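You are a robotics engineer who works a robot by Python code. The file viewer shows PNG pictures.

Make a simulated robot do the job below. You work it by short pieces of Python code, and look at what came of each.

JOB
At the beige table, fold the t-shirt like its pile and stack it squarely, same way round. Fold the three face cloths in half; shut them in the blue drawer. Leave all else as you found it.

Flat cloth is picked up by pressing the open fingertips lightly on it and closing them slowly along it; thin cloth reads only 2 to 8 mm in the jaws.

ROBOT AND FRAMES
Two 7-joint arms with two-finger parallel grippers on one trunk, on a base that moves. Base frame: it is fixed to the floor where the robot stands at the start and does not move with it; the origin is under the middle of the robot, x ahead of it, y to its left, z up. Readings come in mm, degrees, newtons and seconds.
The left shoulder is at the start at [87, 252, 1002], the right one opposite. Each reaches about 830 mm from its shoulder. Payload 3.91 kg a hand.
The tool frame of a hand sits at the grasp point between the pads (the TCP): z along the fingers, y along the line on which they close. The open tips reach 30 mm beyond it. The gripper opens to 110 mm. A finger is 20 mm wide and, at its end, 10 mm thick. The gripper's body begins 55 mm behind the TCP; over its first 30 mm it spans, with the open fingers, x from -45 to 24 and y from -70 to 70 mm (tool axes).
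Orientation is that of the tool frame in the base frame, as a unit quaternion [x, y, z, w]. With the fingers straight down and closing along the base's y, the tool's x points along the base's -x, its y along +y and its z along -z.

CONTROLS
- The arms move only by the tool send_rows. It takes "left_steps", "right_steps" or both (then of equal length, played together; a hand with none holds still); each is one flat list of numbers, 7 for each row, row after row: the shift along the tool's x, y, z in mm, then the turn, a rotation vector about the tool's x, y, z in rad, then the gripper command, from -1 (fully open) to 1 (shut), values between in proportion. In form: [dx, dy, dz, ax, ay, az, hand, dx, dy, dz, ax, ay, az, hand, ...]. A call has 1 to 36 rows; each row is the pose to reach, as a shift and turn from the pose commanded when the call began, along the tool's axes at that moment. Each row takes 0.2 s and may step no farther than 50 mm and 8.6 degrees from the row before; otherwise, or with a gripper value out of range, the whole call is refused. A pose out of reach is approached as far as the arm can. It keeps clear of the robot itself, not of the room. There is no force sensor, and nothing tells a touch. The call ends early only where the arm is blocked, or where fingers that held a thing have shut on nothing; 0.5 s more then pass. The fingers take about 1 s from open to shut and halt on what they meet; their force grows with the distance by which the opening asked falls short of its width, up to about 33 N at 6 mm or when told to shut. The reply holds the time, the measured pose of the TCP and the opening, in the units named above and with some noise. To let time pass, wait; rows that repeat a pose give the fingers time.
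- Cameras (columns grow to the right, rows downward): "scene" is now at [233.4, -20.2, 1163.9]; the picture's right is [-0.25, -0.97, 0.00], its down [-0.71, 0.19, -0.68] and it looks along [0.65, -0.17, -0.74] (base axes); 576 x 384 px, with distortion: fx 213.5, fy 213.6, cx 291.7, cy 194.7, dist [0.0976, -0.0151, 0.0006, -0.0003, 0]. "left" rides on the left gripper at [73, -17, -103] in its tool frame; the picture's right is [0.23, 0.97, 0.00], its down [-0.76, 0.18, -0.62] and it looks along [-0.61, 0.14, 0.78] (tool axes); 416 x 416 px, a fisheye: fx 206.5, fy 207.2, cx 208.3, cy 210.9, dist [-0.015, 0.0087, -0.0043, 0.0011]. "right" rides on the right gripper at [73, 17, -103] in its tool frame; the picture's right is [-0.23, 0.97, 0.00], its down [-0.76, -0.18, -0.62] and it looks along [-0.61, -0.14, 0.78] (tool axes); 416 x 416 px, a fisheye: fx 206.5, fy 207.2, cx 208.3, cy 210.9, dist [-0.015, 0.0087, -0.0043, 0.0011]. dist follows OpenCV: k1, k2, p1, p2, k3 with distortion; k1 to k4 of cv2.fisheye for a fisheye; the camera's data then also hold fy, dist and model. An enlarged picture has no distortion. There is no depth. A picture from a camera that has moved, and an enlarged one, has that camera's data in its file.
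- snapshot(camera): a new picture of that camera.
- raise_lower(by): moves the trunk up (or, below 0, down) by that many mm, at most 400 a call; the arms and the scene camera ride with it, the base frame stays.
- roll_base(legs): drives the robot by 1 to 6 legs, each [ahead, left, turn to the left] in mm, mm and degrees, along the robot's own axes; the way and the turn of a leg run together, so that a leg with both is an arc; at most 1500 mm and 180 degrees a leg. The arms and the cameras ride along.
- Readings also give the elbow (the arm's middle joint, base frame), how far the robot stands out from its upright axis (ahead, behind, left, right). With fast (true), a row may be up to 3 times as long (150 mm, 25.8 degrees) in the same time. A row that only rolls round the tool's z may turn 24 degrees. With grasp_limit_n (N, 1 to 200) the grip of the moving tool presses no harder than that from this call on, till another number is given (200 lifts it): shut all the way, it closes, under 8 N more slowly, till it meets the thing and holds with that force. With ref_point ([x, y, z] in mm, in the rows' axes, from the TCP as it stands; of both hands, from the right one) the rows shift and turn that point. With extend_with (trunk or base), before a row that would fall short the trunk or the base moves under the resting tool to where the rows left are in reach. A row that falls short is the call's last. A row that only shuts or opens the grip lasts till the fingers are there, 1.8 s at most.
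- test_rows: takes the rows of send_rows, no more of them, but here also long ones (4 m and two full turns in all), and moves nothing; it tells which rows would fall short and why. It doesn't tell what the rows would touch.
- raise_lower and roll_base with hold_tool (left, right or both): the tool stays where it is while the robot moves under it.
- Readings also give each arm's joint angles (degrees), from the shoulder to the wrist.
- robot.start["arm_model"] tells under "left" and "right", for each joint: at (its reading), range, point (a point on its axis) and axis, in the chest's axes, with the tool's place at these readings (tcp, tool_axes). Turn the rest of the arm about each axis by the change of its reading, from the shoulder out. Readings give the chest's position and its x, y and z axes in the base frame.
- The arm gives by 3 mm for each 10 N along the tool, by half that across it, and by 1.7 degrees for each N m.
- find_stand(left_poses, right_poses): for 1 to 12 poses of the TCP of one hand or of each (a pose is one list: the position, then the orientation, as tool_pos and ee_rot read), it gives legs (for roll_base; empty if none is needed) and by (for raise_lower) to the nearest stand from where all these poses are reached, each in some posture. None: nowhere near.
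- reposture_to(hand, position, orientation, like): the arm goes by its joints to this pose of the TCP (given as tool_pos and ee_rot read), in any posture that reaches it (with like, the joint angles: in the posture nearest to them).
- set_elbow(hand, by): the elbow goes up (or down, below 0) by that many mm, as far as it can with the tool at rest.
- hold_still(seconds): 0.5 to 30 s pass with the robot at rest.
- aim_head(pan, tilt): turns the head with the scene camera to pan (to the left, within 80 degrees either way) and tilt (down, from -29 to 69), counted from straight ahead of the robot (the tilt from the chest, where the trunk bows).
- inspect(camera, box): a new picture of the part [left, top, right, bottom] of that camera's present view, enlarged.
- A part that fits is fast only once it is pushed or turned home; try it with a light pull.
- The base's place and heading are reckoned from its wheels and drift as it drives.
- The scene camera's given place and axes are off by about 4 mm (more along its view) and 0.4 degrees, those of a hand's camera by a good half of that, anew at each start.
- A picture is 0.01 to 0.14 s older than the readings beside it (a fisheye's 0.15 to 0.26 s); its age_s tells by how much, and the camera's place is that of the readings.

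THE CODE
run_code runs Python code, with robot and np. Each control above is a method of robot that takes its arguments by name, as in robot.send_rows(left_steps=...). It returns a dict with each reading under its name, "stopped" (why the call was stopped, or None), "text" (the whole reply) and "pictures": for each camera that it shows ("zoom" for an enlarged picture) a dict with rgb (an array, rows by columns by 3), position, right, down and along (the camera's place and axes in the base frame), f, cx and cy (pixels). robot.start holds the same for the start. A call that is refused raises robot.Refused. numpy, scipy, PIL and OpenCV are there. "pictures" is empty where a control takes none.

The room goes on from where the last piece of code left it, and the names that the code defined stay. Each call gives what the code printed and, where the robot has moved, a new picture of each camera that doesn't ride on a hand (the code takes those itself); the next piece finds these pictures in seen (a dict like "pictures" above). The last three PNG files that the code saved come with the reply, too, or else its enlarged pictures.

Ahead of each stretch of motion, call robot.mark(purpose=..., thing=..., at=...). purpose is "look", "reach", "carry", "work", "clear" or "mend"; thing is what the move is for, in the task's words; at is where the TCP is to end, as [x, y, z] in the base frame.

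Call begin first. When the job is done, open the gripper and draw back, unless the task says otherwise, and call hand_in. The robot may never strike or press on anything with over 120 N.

Request:
begin()

```text
The code runs in /workdir/runs/start0.
clock: 0.0
left_tool_pos: [489.6, 10.1, 819.7]
left_ee_rot: [-0.002, 1.0, -0.004, 0.002]
left_opening: 110.0
left_joint angles: [120.8, 15.0, -82.9, 97.3, 86.0, -95.9, 81.9]
left_elbow: [415.9, 310.0, 978.1]
right_tool_pos: [428.4, -420.5, 892.7]
right_ee_rot: [0.002, 1.0, 0.0, 0.002]
right_opening: 110.0
right_joint angles: [18.1, 111.3, 19.6, 116.6, 108.4, -81.5, 32.3]
right_elbow: [153.9, -558.9, 1117.0]
trunk travel left (down, up): [-261.0, 254.0]
robot x, y, heading: [-1.7, 0.2, -0.0]
stands out: [530.0, 320.0, 370.0, 640.0]
chest position: [71.0, 0.2, 1013.3]
chest axes: [[0.8126, 0.0, -0.5829], [0.0, 1.0, 0.0], [0.5829, 0.0, 0.8126]]
head pan, tilt: [-14.6, 47.5]
at 0 s; pictures: scene
```

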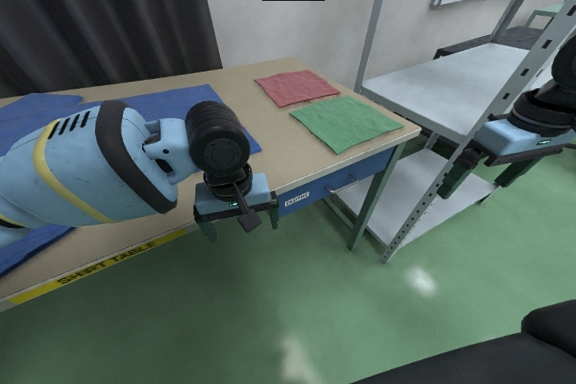

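```python
import numpy as np, cv2, json
from PIL import Image
print(robot.start.keys())
print({k:v for k,v in robot.start.items() if k not in('pictures','text')})
for k,p in robot.start['pictures'].items():
    print(k,{a:b for a,b in p.items() if a!='rgb'})
def save(p,name,s=2):
    im=Image.fromarray(p['rgb']); im=im.resize((im.width*s,im.height*s),Image.LANCZOS); im.save(name)
r=robot.snapshot(camera='left'); save(r['pictures']['left'],'l.png')
print(r.keys(), r['text'])
r=robot.snapshot(camera='right'); save(r['pictures']['right'],'r.png')
r=robot.snapshot(camera='scene'); save(r['pictures']['scene'],'s.png')
```

```text
dict_keys(['stopped', 'text', 'clock', 'left_tool_pos', 'left_ee_rot', 'left_opening', 'left_joint angles', 'left_elbow', 'right_tool_pos', 'right_ee_rot', 'right_opening', 'right_joint angles', 'right_elbow', 'trunk travel left (down, up)', 'robot x, y, heading', 'stands out', 'chest position', 'chest axes', 'head pan, tilt', 'pictures', 'arm_model'])
{'stopped': None, 'clock': 0.0, 'left_tool_pos': [489.6, 10.1, 819.7], 'left_ee_rot': [-0.002, 1.0, -0.004, 0.002], 'left_opening': 110.0, 'left_joint angles': [120.8, 15.0, -82.9, 97.3, 86.0, -95.9, 81.9], 'left_elbow': [415.9, 310.0, 978.1], 'right_tool_pos': [428.4, -420.5, 892.7], 'right_ee_rot': [0.002, 1.0, 0.0, 0.002], 'right_opening': 110.0, 'right_joint angles': [18.1, 111.3, 19.6, 116.6, 108.4, -81.5, 32.3], 'right_elbow': [153.9, -558.9, 1117.0], 'trunk travel left (down, up)': [-261.0, 254.0], 'robot x, y, heading': [-1.7, 0.2, -0.0], 'stands out': [530.0, 320.0, 370.0, 640.0], 'chest position': [71.0, 0.2, 1013.3], 'chest axes': [[0.8126, 0.0, -0.5829], [0.0, 1.0, 0.0], [0.5829, 0.0, 0.8126]], 'head pan, tilt': [-14.6, 47.5], 'arm_model': {'left': {'at': [120.82, 15.05, -82.86, 97.32, 85.99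, -95.94, 81.94], 'range': [[-66.0, 170.0], [-23.0, 147.0], [-147.0, 147.0], [2.0, 144.0], [-164.0, 164.0], [-115.0, 115.0], [-172.0, 172.0]], 'point': [[20.0, 182.0, 0.0], [20.0, 252.0, 0.0], [102.8, 277.9, 49.4], [300.7, 309.7, 171.8], [331.0, 217.0, 204.5], [341.6, 11.6, 240.8], [373.8, 11.2, 196.2]], 'axis': [[0.0, -1.0, 0.0], [-0.5123, 0.0, 0.8588], [-0.8293, -0.2596, -0.4948], [0.5361, -0.12, -0.8356], [-0.0506, 0.9835, -0.1737], [-0.8031, -0.1435, -0.5784], [-0.5853, 0.0078, 0.8108]], 'slides': [False, False, False, False, False, False, False], 'tcp': [452.8, 10.1, 86.8], 'tool_axes': [[-0.8108, -0.0034, -0.5853], [0.0019, 1.0, -0.0083], [0.5853, -0.0078, -0.8108]]}, 'right': {'at': [18.12, 111.25, 19.59, 116.59, 108.41, -81.54, 32.28], 'range': [[-66.0, 170.0], [-23.0, 147.0], [-147.0, 147.0], [2.0, 144.0], [-164.0, 164.0], [-115.0, 115.0], [-172.0, 172.0]], 'point': [[20.0, -182.0, 0.0], [20.0, -252.0, 0.0], [8.7, -345.1, 34.4], [6.4, -558.5, 132.4], [89.3, -530.2, 186.2], [248.9, -420.3, 264.2], [281.2, -420.3, 219.7]], 'axis': [[0.0, -1.0, 0.0], [-0.9504, 0.0, -0.311], [-0.1127, -0.932, 0.3445], [-0.5917, 0.3415, 0.7303], [0.7643, 0.5259, 0.3733], [0.4303, -0.847, 0.3122], [0.5876, 0.0003, -0.8092]], 'slides': [False, False, False, False, False, False, False], 'tcp': [360.6, -420.3, 110.5], 'tool_axes': [[-0.8092, 0.0029, -0.5876], [0.0022, 1.0, 0.0019], [0.5876, 0.0003, -0.8092]]}}}
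scene {'position': array([ 233.4,  -20.2, 1163.9]), 'right': array([-0.2522, -0.9677,  0.    ]), 'down': array([-0.7137,  0.186 , -0.6753]), 'along': array([ 0.6535, -0.1703, -0.7376]), 'f': 213.5, 'cx': 291.7, 'cy': 194.7, 'fy': 213.6, 'dist': array([ 0.0976, -0.0151,  0.0006, -0.0003,  0.    ]), 'model': 'radial', 'age_s': 0.031}
right {'position': array([ 355.2, -402.3,  994.9]), 'right': array([0.2307, 0.973 , 0.0018]), 'down': array([ 0.7569, -0.1806,  0.628 ]), 'along': array([ 0.6114, -0.1434, -0.7782]), 'f': 206.5, 'cx': 208.3, 'cy': 210.9, 'fy': 207.2, 'dist': array([-0.015 ,  0.0087, -0.0043,  0.0011]), 'model': 'fisheye', 'age_s': 0.245}
left {'position': array([416.4,  -6.3, 923.1]), 'right': array([-0.2298,  0.9732, -0.0083]), 'down': array([0.759 , 0.1845, 0.6244]), 'along': array([ 0.6092,  0.1372, -0.781 ]), 'f': 206.5, 'cx': 208.3, 'cy': 210.9, 'fy': 207.2, 'dist': array([-0.015 ,  0.0087, -0.0043,  0.0011]), 'model': 'fisheye', 'age_s': 0.186}
dict_keys(['stopped', 'text', 'taken', 'pictures']) taken
at 0 s; pictures: l.png, r.png, s.png
```

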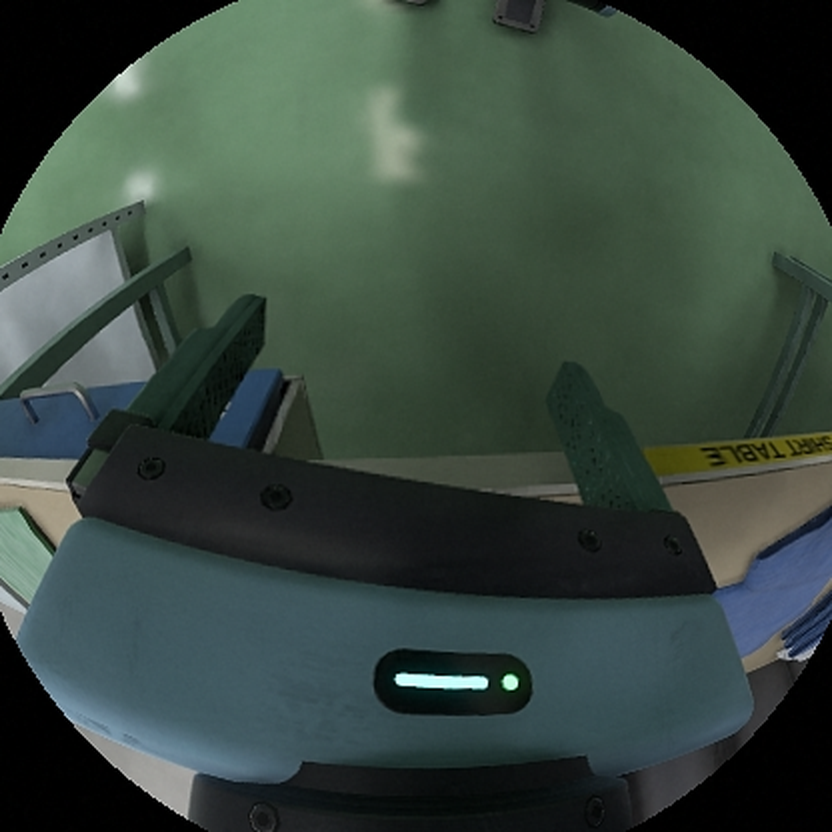

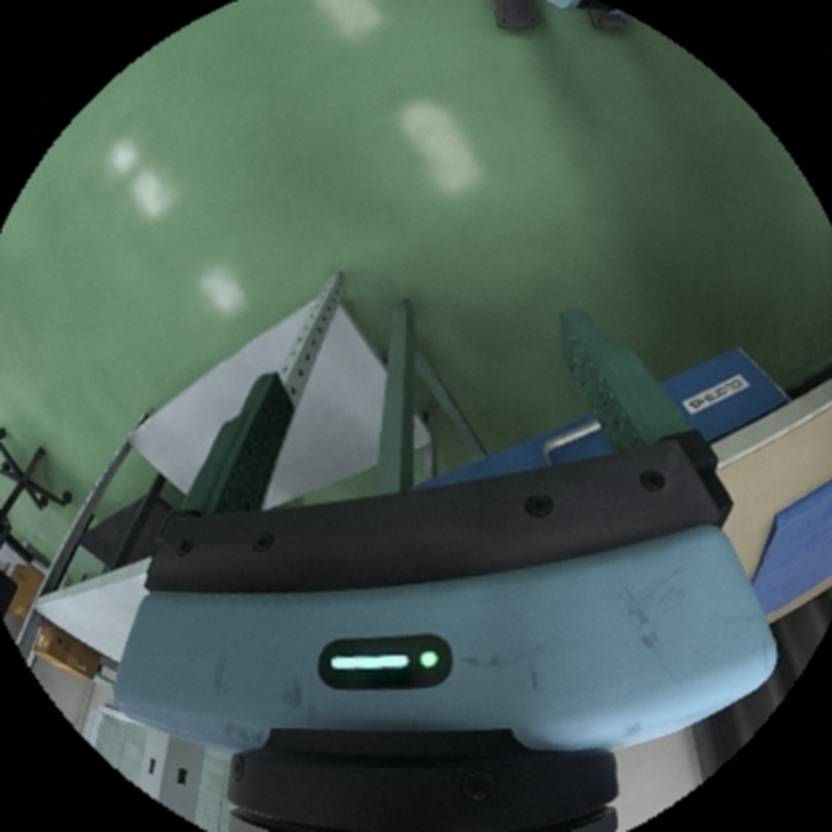

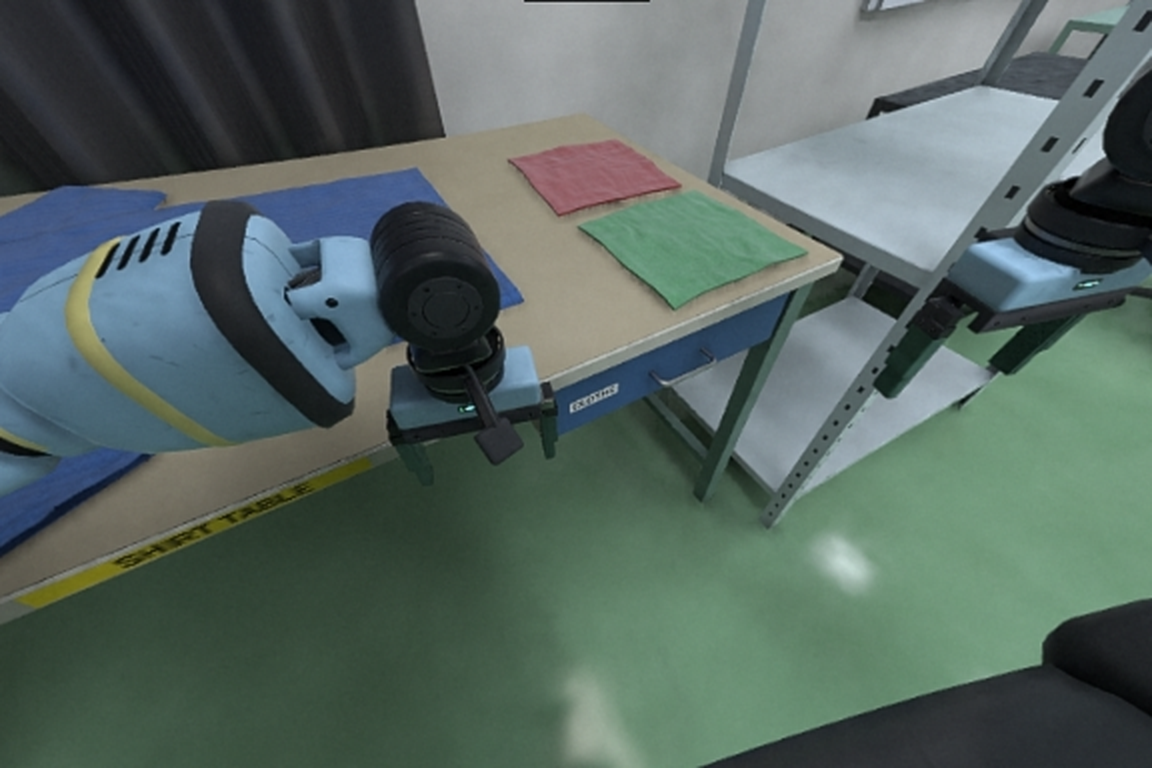

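```python
from scipy.spatial.transform import Rotation as Rot
def cam(p):
    return dict(p)
def Kd(p):
    K=np.array([[p['f'],0,p['cx']],[0,p.get('fy',p['f']),p['cy']],[0,0,1.]])
    return K,np.array(p.get('dist',np.zeros(5)) if p.get('dist',None) is not None else np.zeros(5),float)
def rays(p,uv):
    uv=np.array(uv,float).reshape(-1,1,2); K,d=Kd(p)
    if p.get('model')=='fisheye': n=cv2.fisheye.undistortPoints(uv,K,d.reshape(4,1)).reshape(-1,2)
    else: n=cv2.undistortPointsIter(uv,K,d,None,None,(3,100,1e-9)).reshape(-1,2)
    D=n[:,:1]*np.array(p['right'])+n[:,1:]*np.array(p['down'])+np.array(p['along'])
    return D/np.linalg.norm(D,axis=1,keepdims=True)
def onz(p,uv,z):
    D=rays(p,uv); o=np.array(p['position'],float)
    return o+D*((z-o[2])/D[:,2:])
def proj(p,P):
    P=np.array(P,float).reshape(-1,3)-np.array(p['position'])
    c=np.stack([P@np.array(p['right']),P@np.array(p['down']),P@np.array(p['along'])],1)
    K,d=Kd(p)
    if p.get('model')=='fisheye':
        r=np.hypot(c[:,0],c[:,1])+1e-9; th=np.arctan2(r,c[:,2])
        td=th*(1+d[0]*th**2+d[1]*th**4+d[2]*th**6+d[3]*th**8)
        return np.stack([K[0,0]*td*c[:,0]/r+K[0,2],K[1,1]*td*c[:,1]/r+K[1,2]],1)
    x=c[:,0]/c[:,2]; y=c[:,1]/c[:,2]; r2=x*x+y*y
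    if len(d)<5: d=np.zeros(5)
    k=1+d[0]*r2+d[1]*r2**2+d[4]*r2**3
    xd=x*k+2*d[2]*x*y+d[3]*(r2+2*x*x); yd=y*k+d[2]*(r2+2*y*y)+2*d[3]*x*y
    out=np.stack([K[0,0]*xd+K[0,2],K[1,1]*yd+K[1,2]],1)
    out[(c[:,2]<=0)|(r2>4.0)]=-1000
    return out
def tri(obs):
    A=np.zeros((3,3)); b=np.zeros(3); L=[]
    for p,uv in obs:
        d=rays(p,[uv])[0]; o=np.array(p['position'],float); M=np.eye(3)-np.outer(d,d); A+=M; b+=M@o; L.append((M,o))
    X=np.linalg.solve(A,b); return X,[round(float(np.linalg.norm(M@(X-o))),1) for M,o in L]
np.set_printoptions(precision=1,suppress=True,linewidth=160)
S0=robot.snapshot(camera='scene')['pictures']['scene']
L0=robot.snapshot(camera='left')['pictures']['left']
R0=robot.snapshot(camera='right')['pictures']['right']
print(tri([(S0,(297,199)),(R0,(358,197.5))]))
print(tri([(S0,(353.5,177.5)),(L0,(15,210))]))
print(tri([(S0,(350,249)),(L0,(92,125)),(R0,(201,150))]))
print(tri([(S0,(262,150)),(R0,(388,257))]))
robot.mark(purpose='look',thing='t-shirt and its pile',at=[489.6,10.1,819.7])
r=robot.aim_head(pan=35,tilt=40); print(r['text'])
S1=robot.snapshot(camera='scene')['pictures']['scene']; save(S1,'s.png')
```

```text
(array([ 624.6, -137.9,  700.2]), [0.4, 0.4])
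(array([ 653.2, -321.7,  719.6]), [3.9, 3.9])
(array([ 745.1, -524.6,    0.8]), [14.8, 7.2, 8.2])
(array([738.3, -65.4, 801.7]), [1.6, 1.6])
clock: 1.6
left_tool_pos: [489.6, 10.1, 819.7]
left_ee_rot: [-0.002, 1.0, -0.004, 0.002]
left_opening: 110.0
left_joint angles: [120.8, 15.0, -82.9, 97.3, 86.0, -95.9, 81.9]
left_elbow: [415.9, 310.0, 978.1]
right_tool_pos: [428.4, -420.5, 892.7]
right_ee_rot: [0.002, 1.0, 0.0, 0.002]
right_opening: 110.0
right_joint angles: [18.1, 111.3, 19.6, 116.6, 108.4, -81.5, 32.3]
right_elbow: [153.9, -558.9, 1117.0]
trunk travel left (down, up): [-261.0, 254.0]
robot x, y, heading: [-1.7, 0.2, -0.0]
stands out: [530.0, 320.0, 370.0, 640.0]
chest position: [71.0, 0.2, 1013.3]
chest axes: [[0.8126, 0.0, -0.5829], [0.0, 1.0, 0.0], [0.5829, 0.0, 0.8126]]
head pan, tilt: [35.1, 40.0]
at 2 s; pictures: scene, s.png
```

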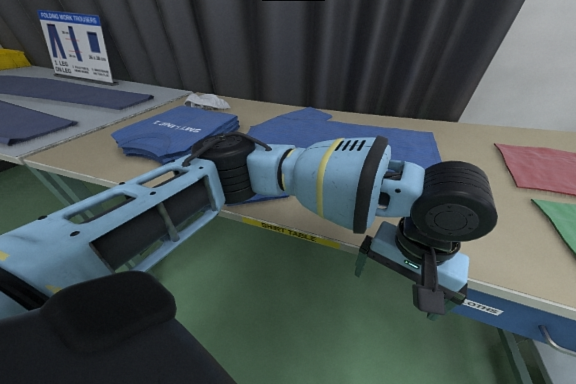

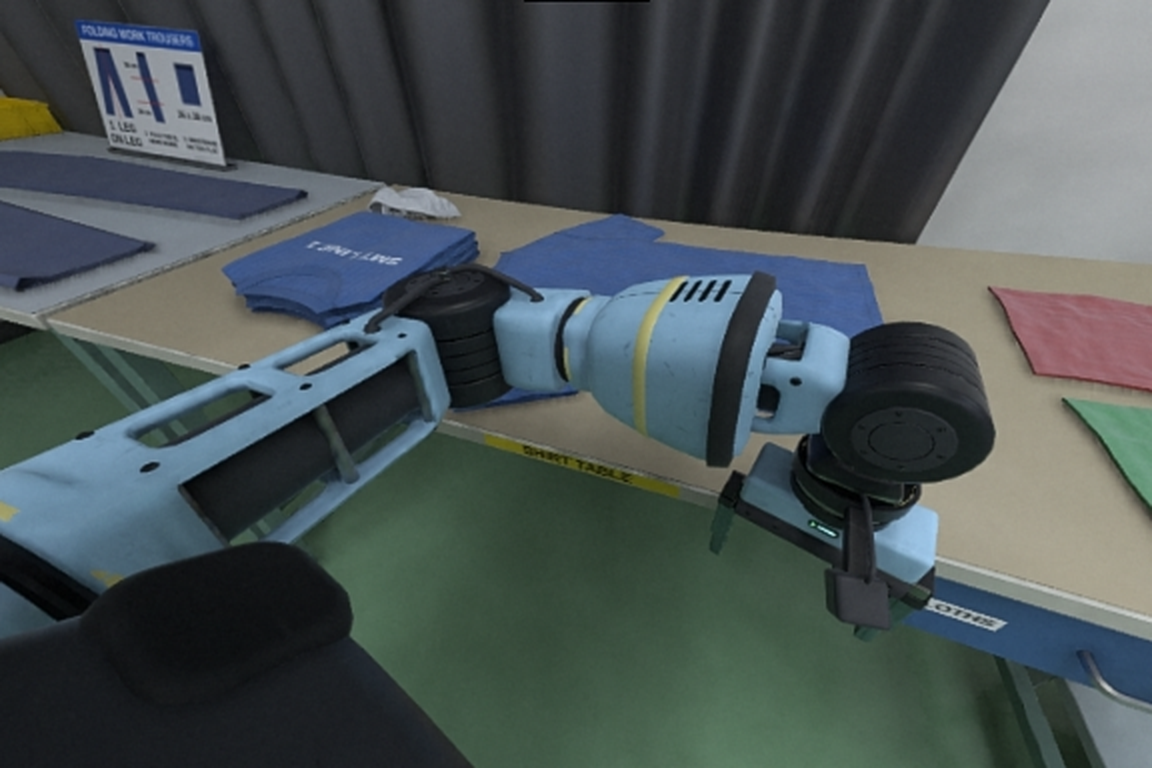

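```python
def zoom(camera,box,name):
    r=robot.inspect(camera=camera,box=box); p=r['pictures']['zoom']; Image.fromarray(p['rgb']).save(name); return p
Z1=zoom('scene',[100,85,260,190],'z1.png')
print(Z1['rgb'].shape,{a:b for a,b in Z1.items() if a!='rgb'})
Z2=zoom('scene',[170,80,250,125],'z2.png')
Z3=zoom('scene',[20,0,140,95],'z3.png')
```

```text
(384, 576, 3) {'position': array([ 226.4,   49.5, 1174.9]), 'right': array([ 0.6, -0.8,  0. ]), 'down': array([-0.5, -0.4, -0.8]), 'along': array([ 0.6,  0.4, -0.6]), 'f': 799.8, 'cx': 683.7, 'cy': 400.8, 'age_s': 0.039}
at 2 s; pictures: z1.png, z2.png, z3.png
```

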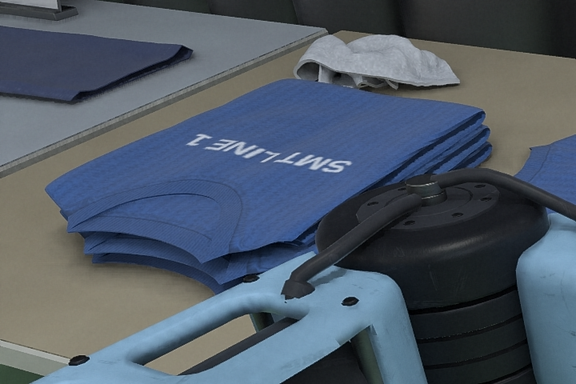

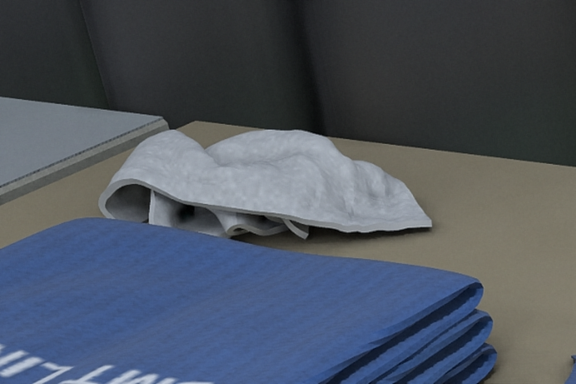

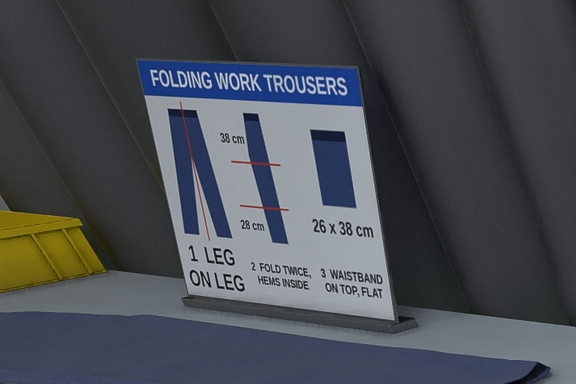

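```python
np.set_printoptions(precision=1,suppress=True,linewidth=160)
Z=zoom('left',[300,200,416,340],'z1.png')
Z_=zoom('right',[320,160,416,320],'z2.png')
for z in (740,760,780,800):
    print(z)
    print(' S0 front edge',onz(S0,[(421,128),(280,190),(0,299)],z).round().tolist(),' back',onz(S0,[(292,56.5),(0,98)],z).round().tolist())
    print(' S1 front',onz(S1,[(23,157),(576,308)],z).round().tolist(), 'back',onz(S1,[(193,92),(576,130)],z).round().tolist())
    print(' L0 edge',onz(L0,[(265,242),(400,232),(20,238)],z).round().tolist())
    print(' R0 edge',onz(R0,[(362,232),(412,198)],z).round().tolist())
```

```text
740
 S0 front edge [[805.0, -647.0, 740.0], [634.0, -91.0, 740.0], [501.0, 427.0, 740.0]]  back [[1711.0, -407.0, 740.0], [1375.0, 833.0, 740.0]]
 S1 front [[274.0, 1250.0, 740.0], [686.0, -257.0, 740.0]] back [[1159.0, 1529.0, 740.0], [1693.0, -392.0, 740.0]]
 L0 edge [[593.0, 112.0, 740.0], [524.0, 386.0, 740.0], [714.0, -320.0, 740.0]]
 R0 edge [[693.0, -130.0, 740.0], [628.0, 18.0, 740.0]]
760
 S0 front edge [[778.0, -618.0, 760.0], [615.0, -88.0, 760.0], [488.0, 406.0, 760.0]]  back [[1642.0, -389.0, 760.0], [1321.0, 793.0, 760.0]]
 S1 front [[272.0, 1195.0, 760.0], [665.0, -243.0, 760.0]] back [[1116.0, 1461.0, 760.0], [1625.0, -371.0, 760.0]]
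 L0 edge [[574.0, 99.0, 760.0], [512.0, 343.0, 760.0], [681.0, -286.0, 760.0]]
 R0 edge [[667.0, -152.0, 760.0], [606.0, -15.0, 760.0]]
780
 S0 front edge [[751.0, -588.0, 780.0], [596.0, -85.0, 780.0], [476.0, 385.0, 780.0]]  back [[1572.0, -371.0, 780.0], [1267.0, 753.0, 780.0]]
 S1 front [[269.0, 1140.0, 780.0], [644.0, -229.0, 780.0]] back [[1073.0, 1393.0, 780.0], [1558.0, -351.0, 780.0]]
 L0 edge [[554.0, 86.0, 780.0], [500.0, 300.0, 780.0], [649.0, -252.0, 780.0]]
 R0 edge [[640.0, -173.0, 780.0], [585.0, -48.0, 780.0]]
800
 S0 front edge [[724.0, -559.0, 800.0], [577.0, -81.0, 800.0], [463.0, 364.0, 800.0]]  back [[1502.0, -353.0, 800.0], [1214.0, 712.0, 800.0]]
 S1 front [[267.0, 1084.0, 800.0], [623.0, -215.0, 800.0]] back [[1030.0, 1325.0, 800.0], [1490.0, -331.0, 800.0]]
 L0 edge [[535.0, 73.0, 800.0], [488.0, 257.0, 800.0], [616.0, -217.0, 800.0]]
 R0 edge [[614.0, -194.0, 800.0], [564.0, -81.0, 800.0]]
at 2 s; pictures: z1.png, z2.png
```

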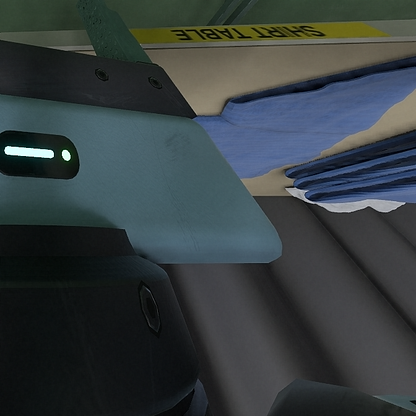

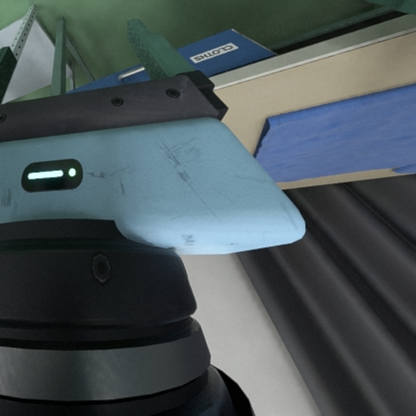

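```python
print(tri([(L0,(260,14)),(R0,(258,13))]))
for z in (0,50,100,150): print(z,onz(L0,[(260,14),(208,2)],z).round().tolist(),onz(R0,[(258,13),(304,12)],z).round().tolist())
def Rdown(yaw=0,pitch=0,roll=0):
    # fingers down, closing along y; yaw about z; pitch>0 tilts the fingertips forward (away from the robot)
    R0_=np.array([[-1,0,0],[0,1,0],[0,0,-1.]])
    return Rot.from_euler('z',yaw,degrees=True)*Rot.from_euler('y',-pitch,degrees=True)*Rot.from_euler('x',roll,degrees=True)*Rot.from_matrix(R0_)
print(Rdown(0,30).as_matrix().round(2).tolist())
for x in (650,750,850,950,1050,1200):
  for pit in (0,30,45):
    r=robot.find_stand(left_poses=[[x,252,800]+list(Rdown(0,pit).as_quat())])
    print(x,pit,r['text'].replace('\n',' | '))
```

```text
(array([ -224.7,   235.8, -1070.4]), [71.3, 71.3])
0 [[90.0, 125.0, 0.0], [97.0, -91.0, 0.0]] [[105.0, -117.0, -0.0], [100.0, 112.0, 0.0]]
50 [[108.0, 118.0, 50.0], [114.0, -86.0, 50.0]] [[118.0, -131.0, 50.0], [113.0, 86.0, 50.0]]
100 [[126.0, 111.0, 100.0], [131.0, -82.0, 100.0]] [[130.0, -146.0, 100.0], [126.0, 60.0, 100.0]]
150 [[143.0, 104.0, 150.0], [149.0, -77.0, 150.0]] [[143.0, -160.0, 150.0], [138.0, 35.0, 150.0]]
[[-0.87, 0.0, 0.5], [0.0, 1.0, 0.0], [-0.5, 0.0, -0.87]]
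650 0 legs: [[75.0, 0.0, 0.0]] | by: 0.0
650 30 legs: [] | by: 0.0
650 45 legs: [] | by: 0.0
750 0 legs: [[150.0, 0.0, 0.0]] | by: 0.0
750 30 legs: [[75.0, 0.0, 0.0]] | by: 0.0
750 45 legs: [] | by: -100.0
850 0 legs: [[300.0, 0.0, 0.0]] | by: 0.0
850 30 legs: [[150.0, 0.0, 0.0]] | by: 0.0
850 45 legs: [[150.0, 0.0, 0.0]] | by: 0.0
950 0 legs: [[375.0, 0.0, 0.0]] | by: 0.0
950 30 legs: [[300.0, 0.0, 0.0]] | by: 0.0
950 45 legs: [[225.0, 0.0, 0.0]] | by: 0.0
1050 0 legs: [[450.0, -75.0, 0.0]] | by: 0.0
1050 30 legs: [[375.0, 0.0, 0.0]] | by: 0.0
1050 45 legs: [[300.0, 0.0, 0.0]] | by: -100.0
1200 0 legs: None | by: None
1200 30 legs: [[525.0, -150.0, 0.0]] | by: 100.0
1200 45 legs: [[375.0, -75.0, 0.0], [0.0, 0.0, -30.0]] | by: 0.0
at 2 s; pictures: scene
```

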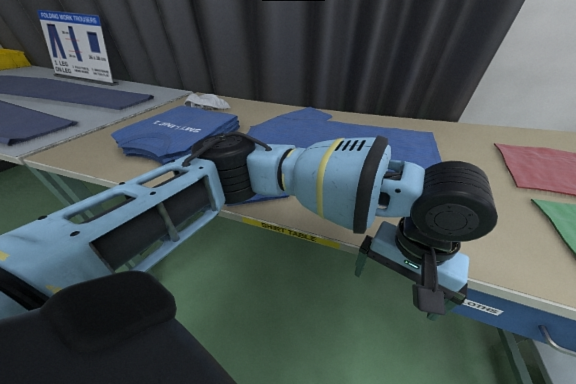

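```python
from scipy.spatial.transform import Slerp
from scipy.interpolate import PchipInterpolator
ST={}; CMD={}
def upd(r,sync=('left','right')):
    for k,v in r.items():
        if k not in('pictures','text'): ST[k]=v
    for h in sync:
        g=CMD[h][2] if h in CMD else -1
        CMD[h]=[np.array(ST[h+'_tool_pos'],float),Rot.from_quat(ST[h+'_ee_rot']),g]
upd(robot.start)
TH=np.radians(15.6)
def Rz(a): return Rot.from_euler('z',a)
def W(P): return Rz(TH).apply(np.array(P,float))      # table-aligned -> base
def T(P): return Rz(-TH).apply(np.array(P,float))     # base -> table-aligned
def RT(yaw=0,pitch=0,roll=0): return Rz(TH)*Rdown(yaw,pitch,roll)
def G(mm): return float(np.clip(1-2*mm/110.,-1,1))
def show():
    for h in('left','right'):
        R=Rz(-TH)*Rot.from_quat(ST[h+'_ee_rot']); M=R.as_matrix()
        print(h,'T',T(ST[h+'_tool_pos']),'cmd',T(CMD[h][0]),'z',M[:,2].round(2).tolist(),'y',M[:,1].round(2).tolist(),'open',ST[h+'_opening'],'elbow',T(ST[h+'_elbow']).round(),'j',ST[h+'_joint angles'])
    x,y,a=ST['robot x, y, heading']
    print('base T',T([x,y,0])[:2],'hdg',a,'chest',T(ST['chest position']),'trunk',ST['trunk travel left (down, up)'],'clock',ST['clock'],'stopped',ST['stopped'])
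def dense(h,wps,start=None):
    # wps: list of (posT or None, Rot or None, grip or None, nrows); smooth interpolation through them
    p0,R0_,g0=start if start else CMD[h]
    P=[np.array(p0)];Rs=[R0_];Gs=[g0];t=[0]
    for p,R,g,n in wps:
        P.append(P[-1] if p is None else W(p)); Rs.append(Rs[-1] if R is None else R); Gs.append(Gs[-1] if g is None else g); t.append(t[-1]+n)
    tt=np.arange(1,t[-1]+1)
    PP=PchipInterpolator(t,np.array(P))(tt) if len(t)>2 else np.array([P[0]+(P[1]-P[0])*k/t[1] for k in tt])
    RR=Slerp(t,Rot.concatenate(Rs))(tt); GG=np.interp(tt,t,Gs)
    return [(PP[i],RR[i],float(GG[i])) for i in range(len(tt))]
def torows(h,poses):
    p0,R0_,_=CMD[h]; out=[]
    for p,R,g in poses:
        out+=list(R0_.inv().apply(p-p0))+list((R0_.inv()*R).as_rotvec())+[g]
    return [float(x) for x in out]
def steps(h,poses):
    P=np.array([CMD[h][0]]+[p[0] for p in poses]); Rs=[CMD[h][1]]+[p[1] for p in poses]
    return np.linalg.norm(np.diff(P,axis=0),axis=1).max(), max(np.degrees((Rs[i].inv()*Rs[i+1]).magnitude()) for i in range(len(poses)))
def play(D,test=False,sync=False,**kw):
    n=max(len(v) for v in D.values())
    for h in D: D[h]=D[h]+[D[h][-1]]*(n-len(D[h]))
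    if test:
        for h in D: print(h,'n',n,'max step',np.round(steps(h,D[h]),1))
        E={h:(D[h] if n<=36 else [D[h][int(round(i))] for i in np.linspace(0,n-1,36)]) for h in D}
        r=robot.test_rows(**{h+'_steps':torows(h,E[h]) for h in E}); print(r['text']); return r
    for h in D:
        s=steps(h,D[h]); assert kw.get('fast') or (s[0]<=49.9 and s[1]<=8.55),(h,s)
    k=int(np.ceil(n/36)); m=int(np.ceil(n/k))
    for i in range(0,n,m):
        r=robot.send_rows(**{h+'_steps':torows(h,D[h][i:i+m]) for h in D},**kw)
        upd(r,sync=())
        for h in D: CMD[h]=list(D[h][i:i+m][-1])
        if r['stopped']:
            print('STOPPED',r['text']); upd(r,sync=tuple(D)); return r
    if sync: upd(r,sync=tuple(D))
    return r
def go(left=None,right=None,test=False,sync=False,**kw):
    D={}
    if left: D['left']=dense('left',left)
    if right: D['right']=dense('right',right)
    return play(D,test=test,sync=sync,**kw)
def snap(c='scene',name=None,s=2):
    p=robot.snapshot(camera=c)['pictures'][c]
    if name: save(p,name,s)
    return p
def mark(purpose,thing,atT): robot.mark(purpose=purpose,thing=thing,at=[float(x) for x in W(atT)])
show()
wp=[(T([470,120,900]),Rdown(0,0),-1,4),(T([400,430,930]),Rdown(0,0),-1,9)]
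go(left=wp,test=True)
```

```text
left T [ 474.3 -121.9  819.7] cmd [ 474.3 -121.9  819.7] z [0.0, -0.01, -1.0] y [0.27, 0.96, -0.01] open 110.0 elbow [484. 187. 978.] j [120.8, 15.0, -82.9, 97.3, 86.0, -95.9, 81.9]
right T [ 299.5 -520.2  892.7] cmd [ 299.5 -520.2  892.7] z [0.0, -0.0, -1.0] y [0.27, 0.96, 0.0] open 110.0 elbow [  -2. -580. 1117.] j [18.1, 111.3, 19.6, 116.6, 108.4, -81.5, 32.3]
base T [-1.6  0.6] hdg -0.0 chest [  68.4  -18.9 1013.3] trunk [-261.0, 254.0] clock 0.0 stopped None
left n 13 max step [39.8  0.1]
every row is in reach
at 2 s; pictures: scene
```

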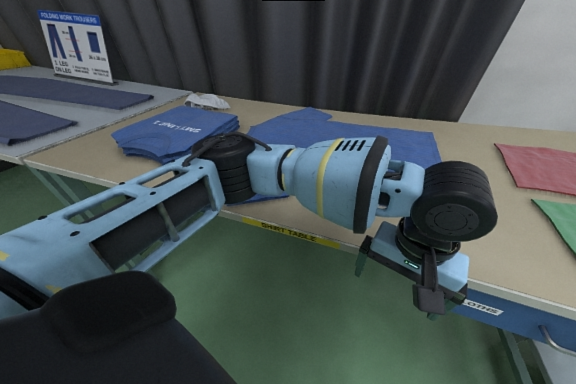

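```python
wp=[(T([465,120,890]),Rdown(0,0),-1,4),(T([380,430,900]),Rdown(0,0),-1,9)]
mark('look','t-shirt and its pile',wp[-1][0])
r=go(left=wp,sync=True)
r=robot.roll_base(legs=[[100,0,15.6]]); upd(r)
r=robot.aim_head(pan=5,tilt=42); upd(r); show()
S2=snap('scene','s.png')
```

```text
left T [473.8 421.4 900.2] cmd [473.8 421.4 900.2] z [-0.0, -0.0, -1.0] y [-0.01, 1.0, -0.0] open 110.0 elbow [ 217.  572. 1010.] j [124.5, 88.5, -71.7, 123.9, 100.0, -104.2, 36.7]
right T [ 531.6 -428.7  892.8] cmd [ 531.6 -428.7  892.8] z [0.01, -0.0, -1.0] y [-0.01, 1.0, -0.0] open 110.0 elbow [ 258. -571. 1117.] j [18.1, 111.3, 19.6, 116.6, 108.4, -81.5, 32.3]
base T [102.  -13.9] hdg 16.0 chest [ 169.9  -12.2 1013.2] trunk [-261.0, 254.0] clock 7.7 stopped None
at 8 s; pictures: scene, s.png
```

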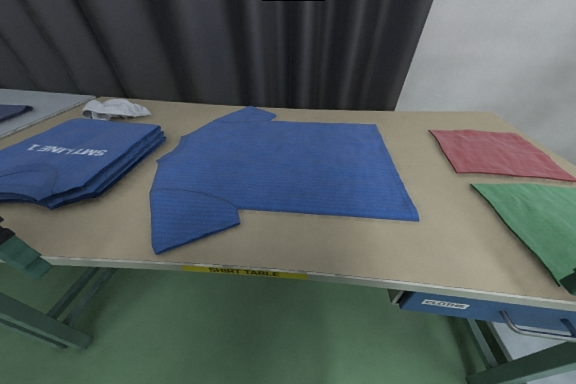

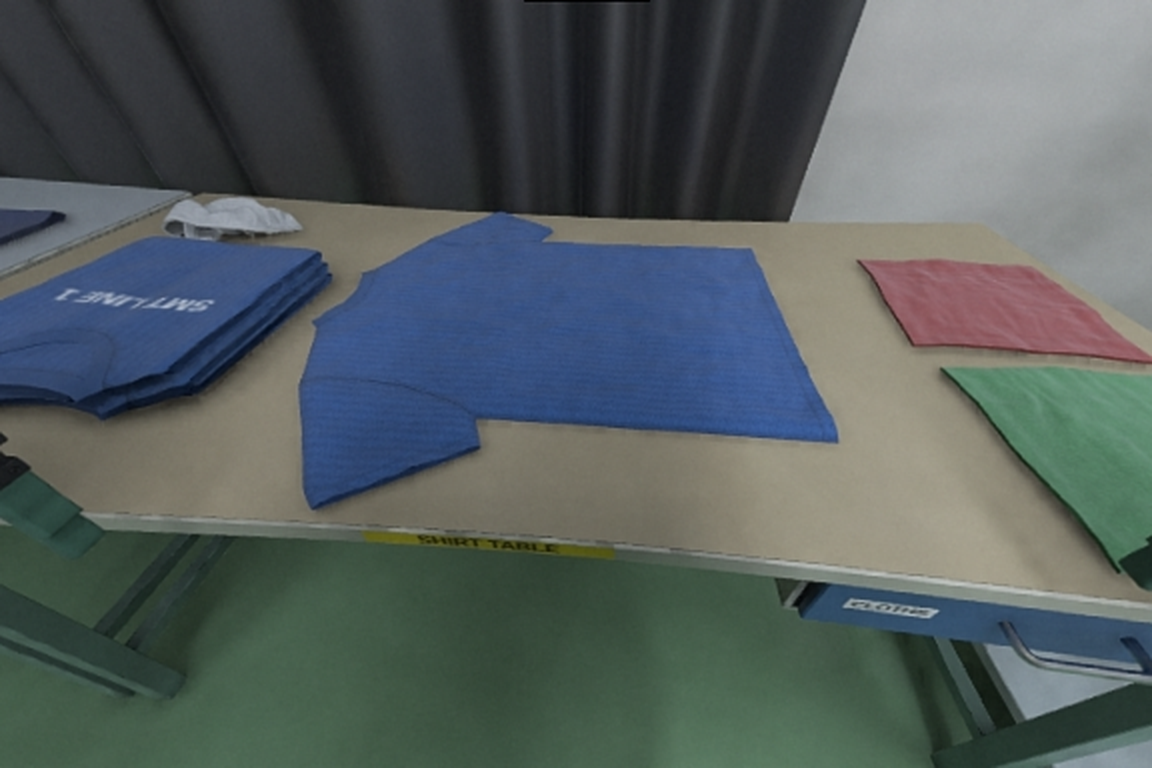

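```python
L2=snap('left','l.png'); R2=snap('right','r.png')
Zp=zoom('scene',[0,90,180,220],'z1.png')
def h(u): return (np.array(u,float)-0.5)/2  # from 2x picture coordinates
print('near hem corner',tri([(S0,h((523,301))),(S2,h((838,441)))]))
print('far hem corner',tri([(S0,h((417,167))),(S2,h((751,248))),(S1,h((865,264)))]))
print('red near-left',tri([(S0,h((559,214))),(S2,h((913,345))),(S1,h((1035,375)))]))
print('red far-left',tri([(S0,h((508,160))),(S2,h((857,261))),(S1,h((988,287)))]))
print('green far-left',tri([(S0,h((578,227))),(S2,h((940,368))),(S1,h((1062,398)))]))
print('green near-left',tri([(S0,h((675,309))),(S2,h((1120,573)))]))
print('label L',tri([(S0,h((16,601))),(S2,h((363,531))),(S1,h((484,434)))]))
```

```text
near hem corner (array([747.5, -62.7, 793.4]), [3.1, 3.1])
far hem corner (array([1284.8,   77.4,  781.1]), [5.7, 5.4, 2.4])
red near-left (array([1000.8, -172. ,  784.1]), [7.5, 4.1, 4.7])
red far-left (array([1287.6, -118. ,  779.8]), [6.0, 5.0, 2.6])
green far-left (array([ 957.7, -197.1,  780.9]), [4.5, 3.3, 1.5])
green near-left (array([ 674. , -265.3,  793.1]), [4.0, 4.0])
label L (array([459. , 361.3, 794.4]), [3.4, 2.3, 1.1])
at 8 s; pictures: l.png, r.png, z1.png
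```

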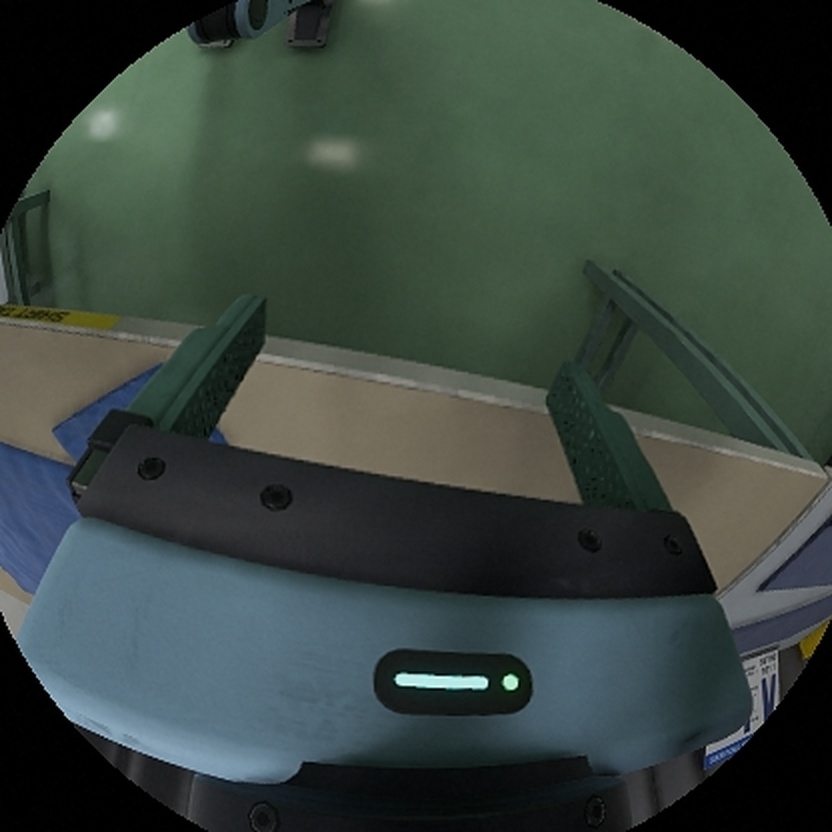

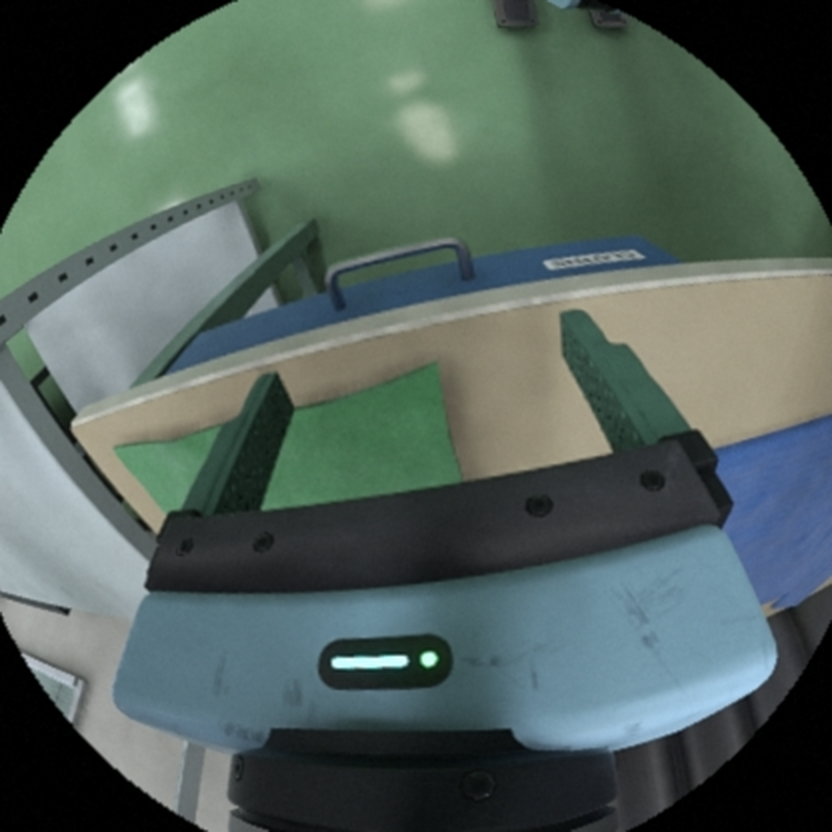

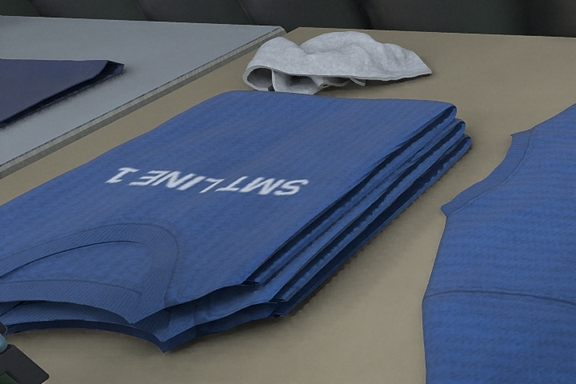

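```python
print('green near-left',tri([(R2,h((437,363))),(S2,h((1120,573)))]))
print('sleeve',tri([(L2,h((53,429))),(S2,h((479,449)))]))
print('label R top',tri([(L2,h((112,329))),(S2,h((615,547)))]))
print('handle L root',tri([(R2,h((468,277))),(S2,h((1005,624)))]))
print('handle R root',tri([(R2,h((338,307))),(S2,h((1127,641)))]))
def ortho(p,z,X=(500,1450),Y=(-850,1100),res=1.5,name=None,grid=100):
    xs=np.arange(X[1],X[0],-res); ys=np.arange(Y[1],Y[0],-res)
    YY,XX=np.meshgrid(ys,xs); P=W(np.stack([XX.ravel(),YY.ravel(),np.full(XX.size,z)],1))
    uv=proj(p,P).reshape(XX.shape+(2,)).astype(np.float32)
    im=cv2.remap(p['rgb'],uv[...,0],uv[...,1],cv2.INTER_CUBIC)
    if grid: im=addgrid(im,X,Y,res,grid)
    if name: Image.fromarray(im).save(name)
    return im
def addgrid(im,X,Y,res,grid):
    ov=im.copy()
    for x in np.arange(np.ceil(X[0]/grid)*grid,X[1]+1,grid):
        r_=int(round((X[1]-x)/res)); cv2.line(ov,(0,r_),(im.shape[1],r_),(255,255,255),1)
    for y in np.arange(np.ceil(Y[0]/grid)*grid,Y[1]+1,grid):
        c=int(round((Y[1]-y)/res)); cv2.line(ov,(c,0),(c,im.shape[0]),(255,255,255),1)
    im=cv2.addWeighted(im,0.75,ov,0.25,0)
    for x in np.arange(np.ceil(X[0]/grid)*grid,X[1]+1,grid):
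        cv2.putText(im,str(int(x)),(2,int(round((X[1]-x)/res))-2),0,0.4,(255,255,0),1,cv2.LINE_AA)
    for y in np.arange(np.ceil(Y[0]/grid)*grid,Y[1]+1,grid):
        cv2.putText(im,str(int(y)),(int(round((Y[1]-y)/res))+2,12),0,0.4,(255,255,0),1,cv2.LINE_AA)
    return im
def mosaic(boxes,z,X,Y,res,name,grid=100,camera='scene',pics=None):
    base=robot.snapshot(camera=camera)['pictures'][camera] if pics is None else pics[0]
    ps=[base]+[robot.inspect(camera=camera,box=b)['pictures']['zoom'] for b in boxes] if pics is None else pics
    xs=np.arange(X[1],X[0],-res); ys=np.arange(Y[1],Y[0],-res)
    YY,XX=np.meshgrid(ys,xs); P=W(np.stack([XX.ravel(),YY.ravel(),np.full(XX.size,z)],1))
    out=None
    for p in ps:
        uv=proj(p,P).reshape(XX.shape+(2,)).astype(np.float32)
        im=cv2.remap(p['rgb'],uv[...,0],uv[...,1],cv2.INTER_CUBIC)
        H_,W_=p['rgb'].shape[:2]
        m=(uv[...,0]>1)&(uv[...,0]<W_-2)&(uv[...,1]>1)&(uv[...,1]<H_-2)
        if out is None: out=im
        else: out[m]=im[m]
    if grid: out=addgrid(out,X,Y,res,grid)
    Image.fromarray(out).save(name); return ps
boxes=[[x,y,x+156,y+104] for x in (0,140,280,420) for y in (85,180)]
M2=mosaic(boxes,797,(480,1450),(-850,1100),1.4,'o.png')
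```

```text
green near-left (array([ 666.9, -256.4,  797.9]), [1.3, 1.3])
sleeve (array([570.2, 305.4, 811.1]), [0.1, 0.1])
label R top (array([684.7, 172.7, 508.7]), [8.6, 8.6])
handle L root (array([ 650.4, -229.6,  696.7]), [0.4, 0.4])
handle R root (array([ 681.9, -329.7,  690.6]), [0.7, 0.7])
at 8 s; pictures: o.png
```

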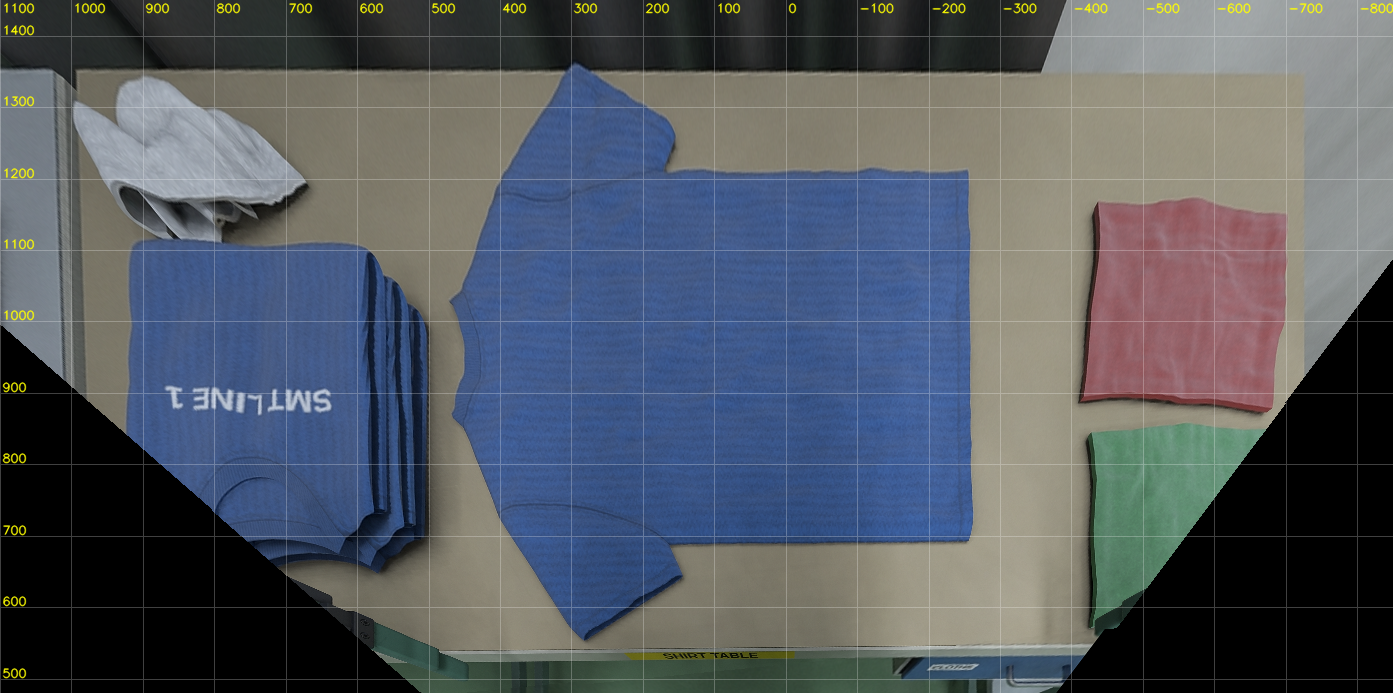

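```python
a=zoom('scene',[420,115,576,219],'z1.png')
a=zoom('scene',[460,170,576,290],'z2.png')
a=zoom('scene',[70,85,166,149],'z3.png')
```

```text
at 8 s; pictures: z1.png, z2.png, z3.png
```

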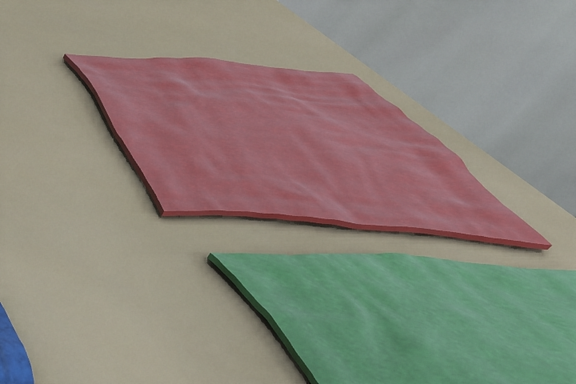

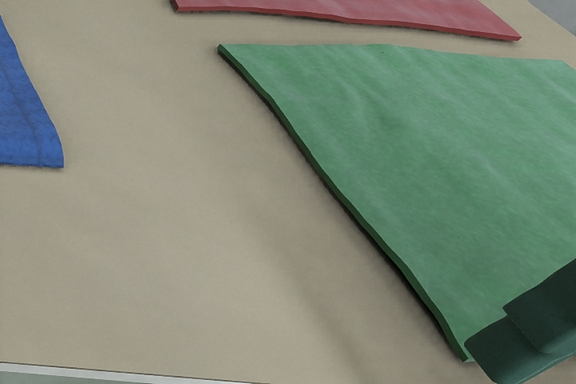

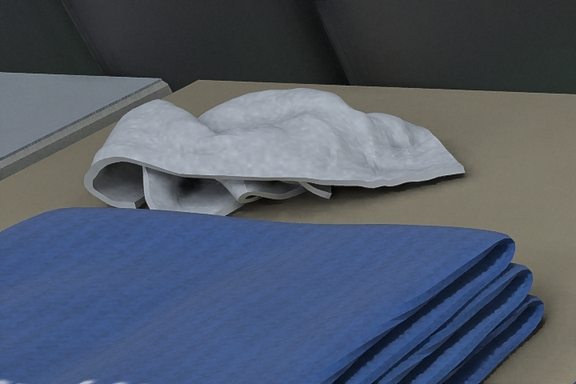

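```python
a=zoom('scene',[85,115,181,179],'z1.png')
a=zoom('scene',[30,155,126,219],'z2.png')
a=zoom('scene',[140,170,260,260],'z3.png')
```

```text
at 8 s; pictures: z1.png, z2.png, z3.png
```

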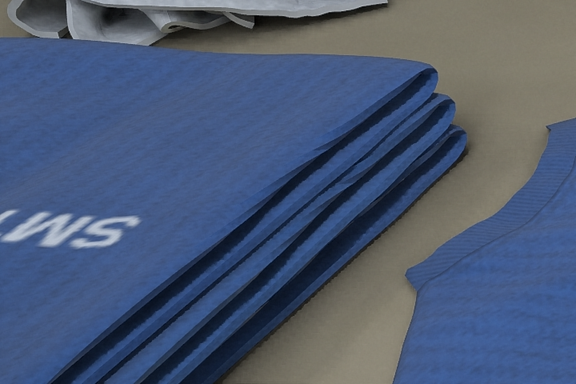

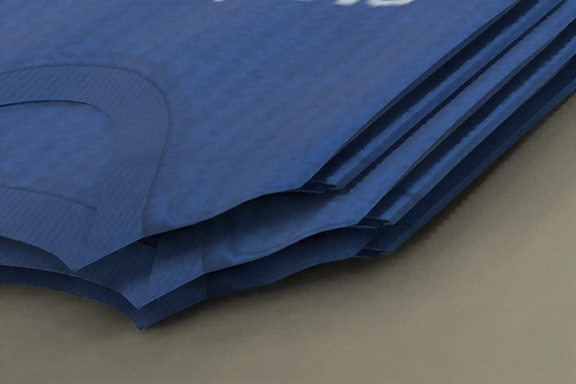

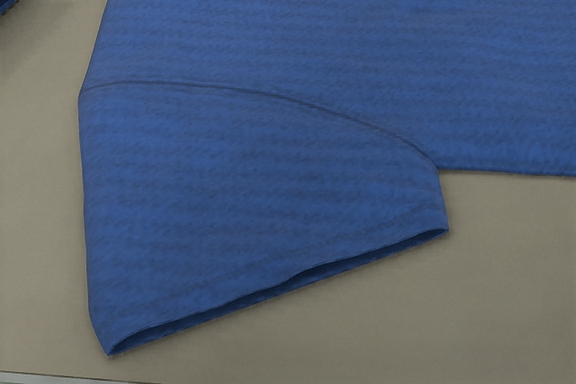

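```python
print('cam T',T(S2['position']))
# pile features seen in two enlarged views
for nm,a,b in [('collar R tip',(210,264),(138,322)),('S',(350,166),(307,186)),('1',(187,141),(108,177)),('far right top',(483,112),(455,106))]:
    X,e=tri([(Z1,a),(Zp,b)]); print(nm,T(X),e)
def fs(left=None,right=None):
    kw={}
    if left: kw['left_poses']=[[float(v) for v in list(W(p))+list(R.as_quat())] for p,R in left]
    if right: kw['right_poses']=[[float(v) for v in list(W(p))+list(R.as_quat())] for p,R in right]
    return robot.find_stand(**kw)['text'].replace('\n',' | ')
for pl,pr in [(45,30),(45,45),(55,40),(35,20)]:
    for xs in (1335,1290):
        print(pl,pr,xs,fs([([xs,280,820],RT(0,pl))],[([1195,-235,822],RT(0,pr))]))
for p in (0,20,40): print('near',p,fs([([575,270,825],RT(0,0)),([1050,270,830],RT(0,p))],[([705,-235,825],RT(0,0)),([925,-235,830],RT(0,0))]))
```

```text
cam T [ 338.5   -3.1 1171.9]
collar R tip [617.3 509.8 862.7] [1.8, 1.8]
S [764.3 485.5 883.5] [0.8, 0.8]
1 [764.8 669.  881. ] [0.7, 0.7]
far right top [927.8 450.  879.2] [1.4, 1.4]
45 30 1335 legs: None | by: None
45 30 1290 legs: None | by: None
45 45 1335 legs: None | by: None
45 45 1290 legs: None | by: None
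55 40 1335 legs: None | by: None
55 40 1290 legs: None | by: None
35 20 1335 legs: None | by: None
35 20 1290 legs: None | by: None
near 0 legs: [[375.0, -225.0, 0.0]] | by: 100.0
near 20 legs: [[375.0, -225.0, 0.0]] | by: 100.0
near 40 legs: [[300.0, -225.0, 0.0]] | by: 0.0
at 8 s; pictures: scene
```

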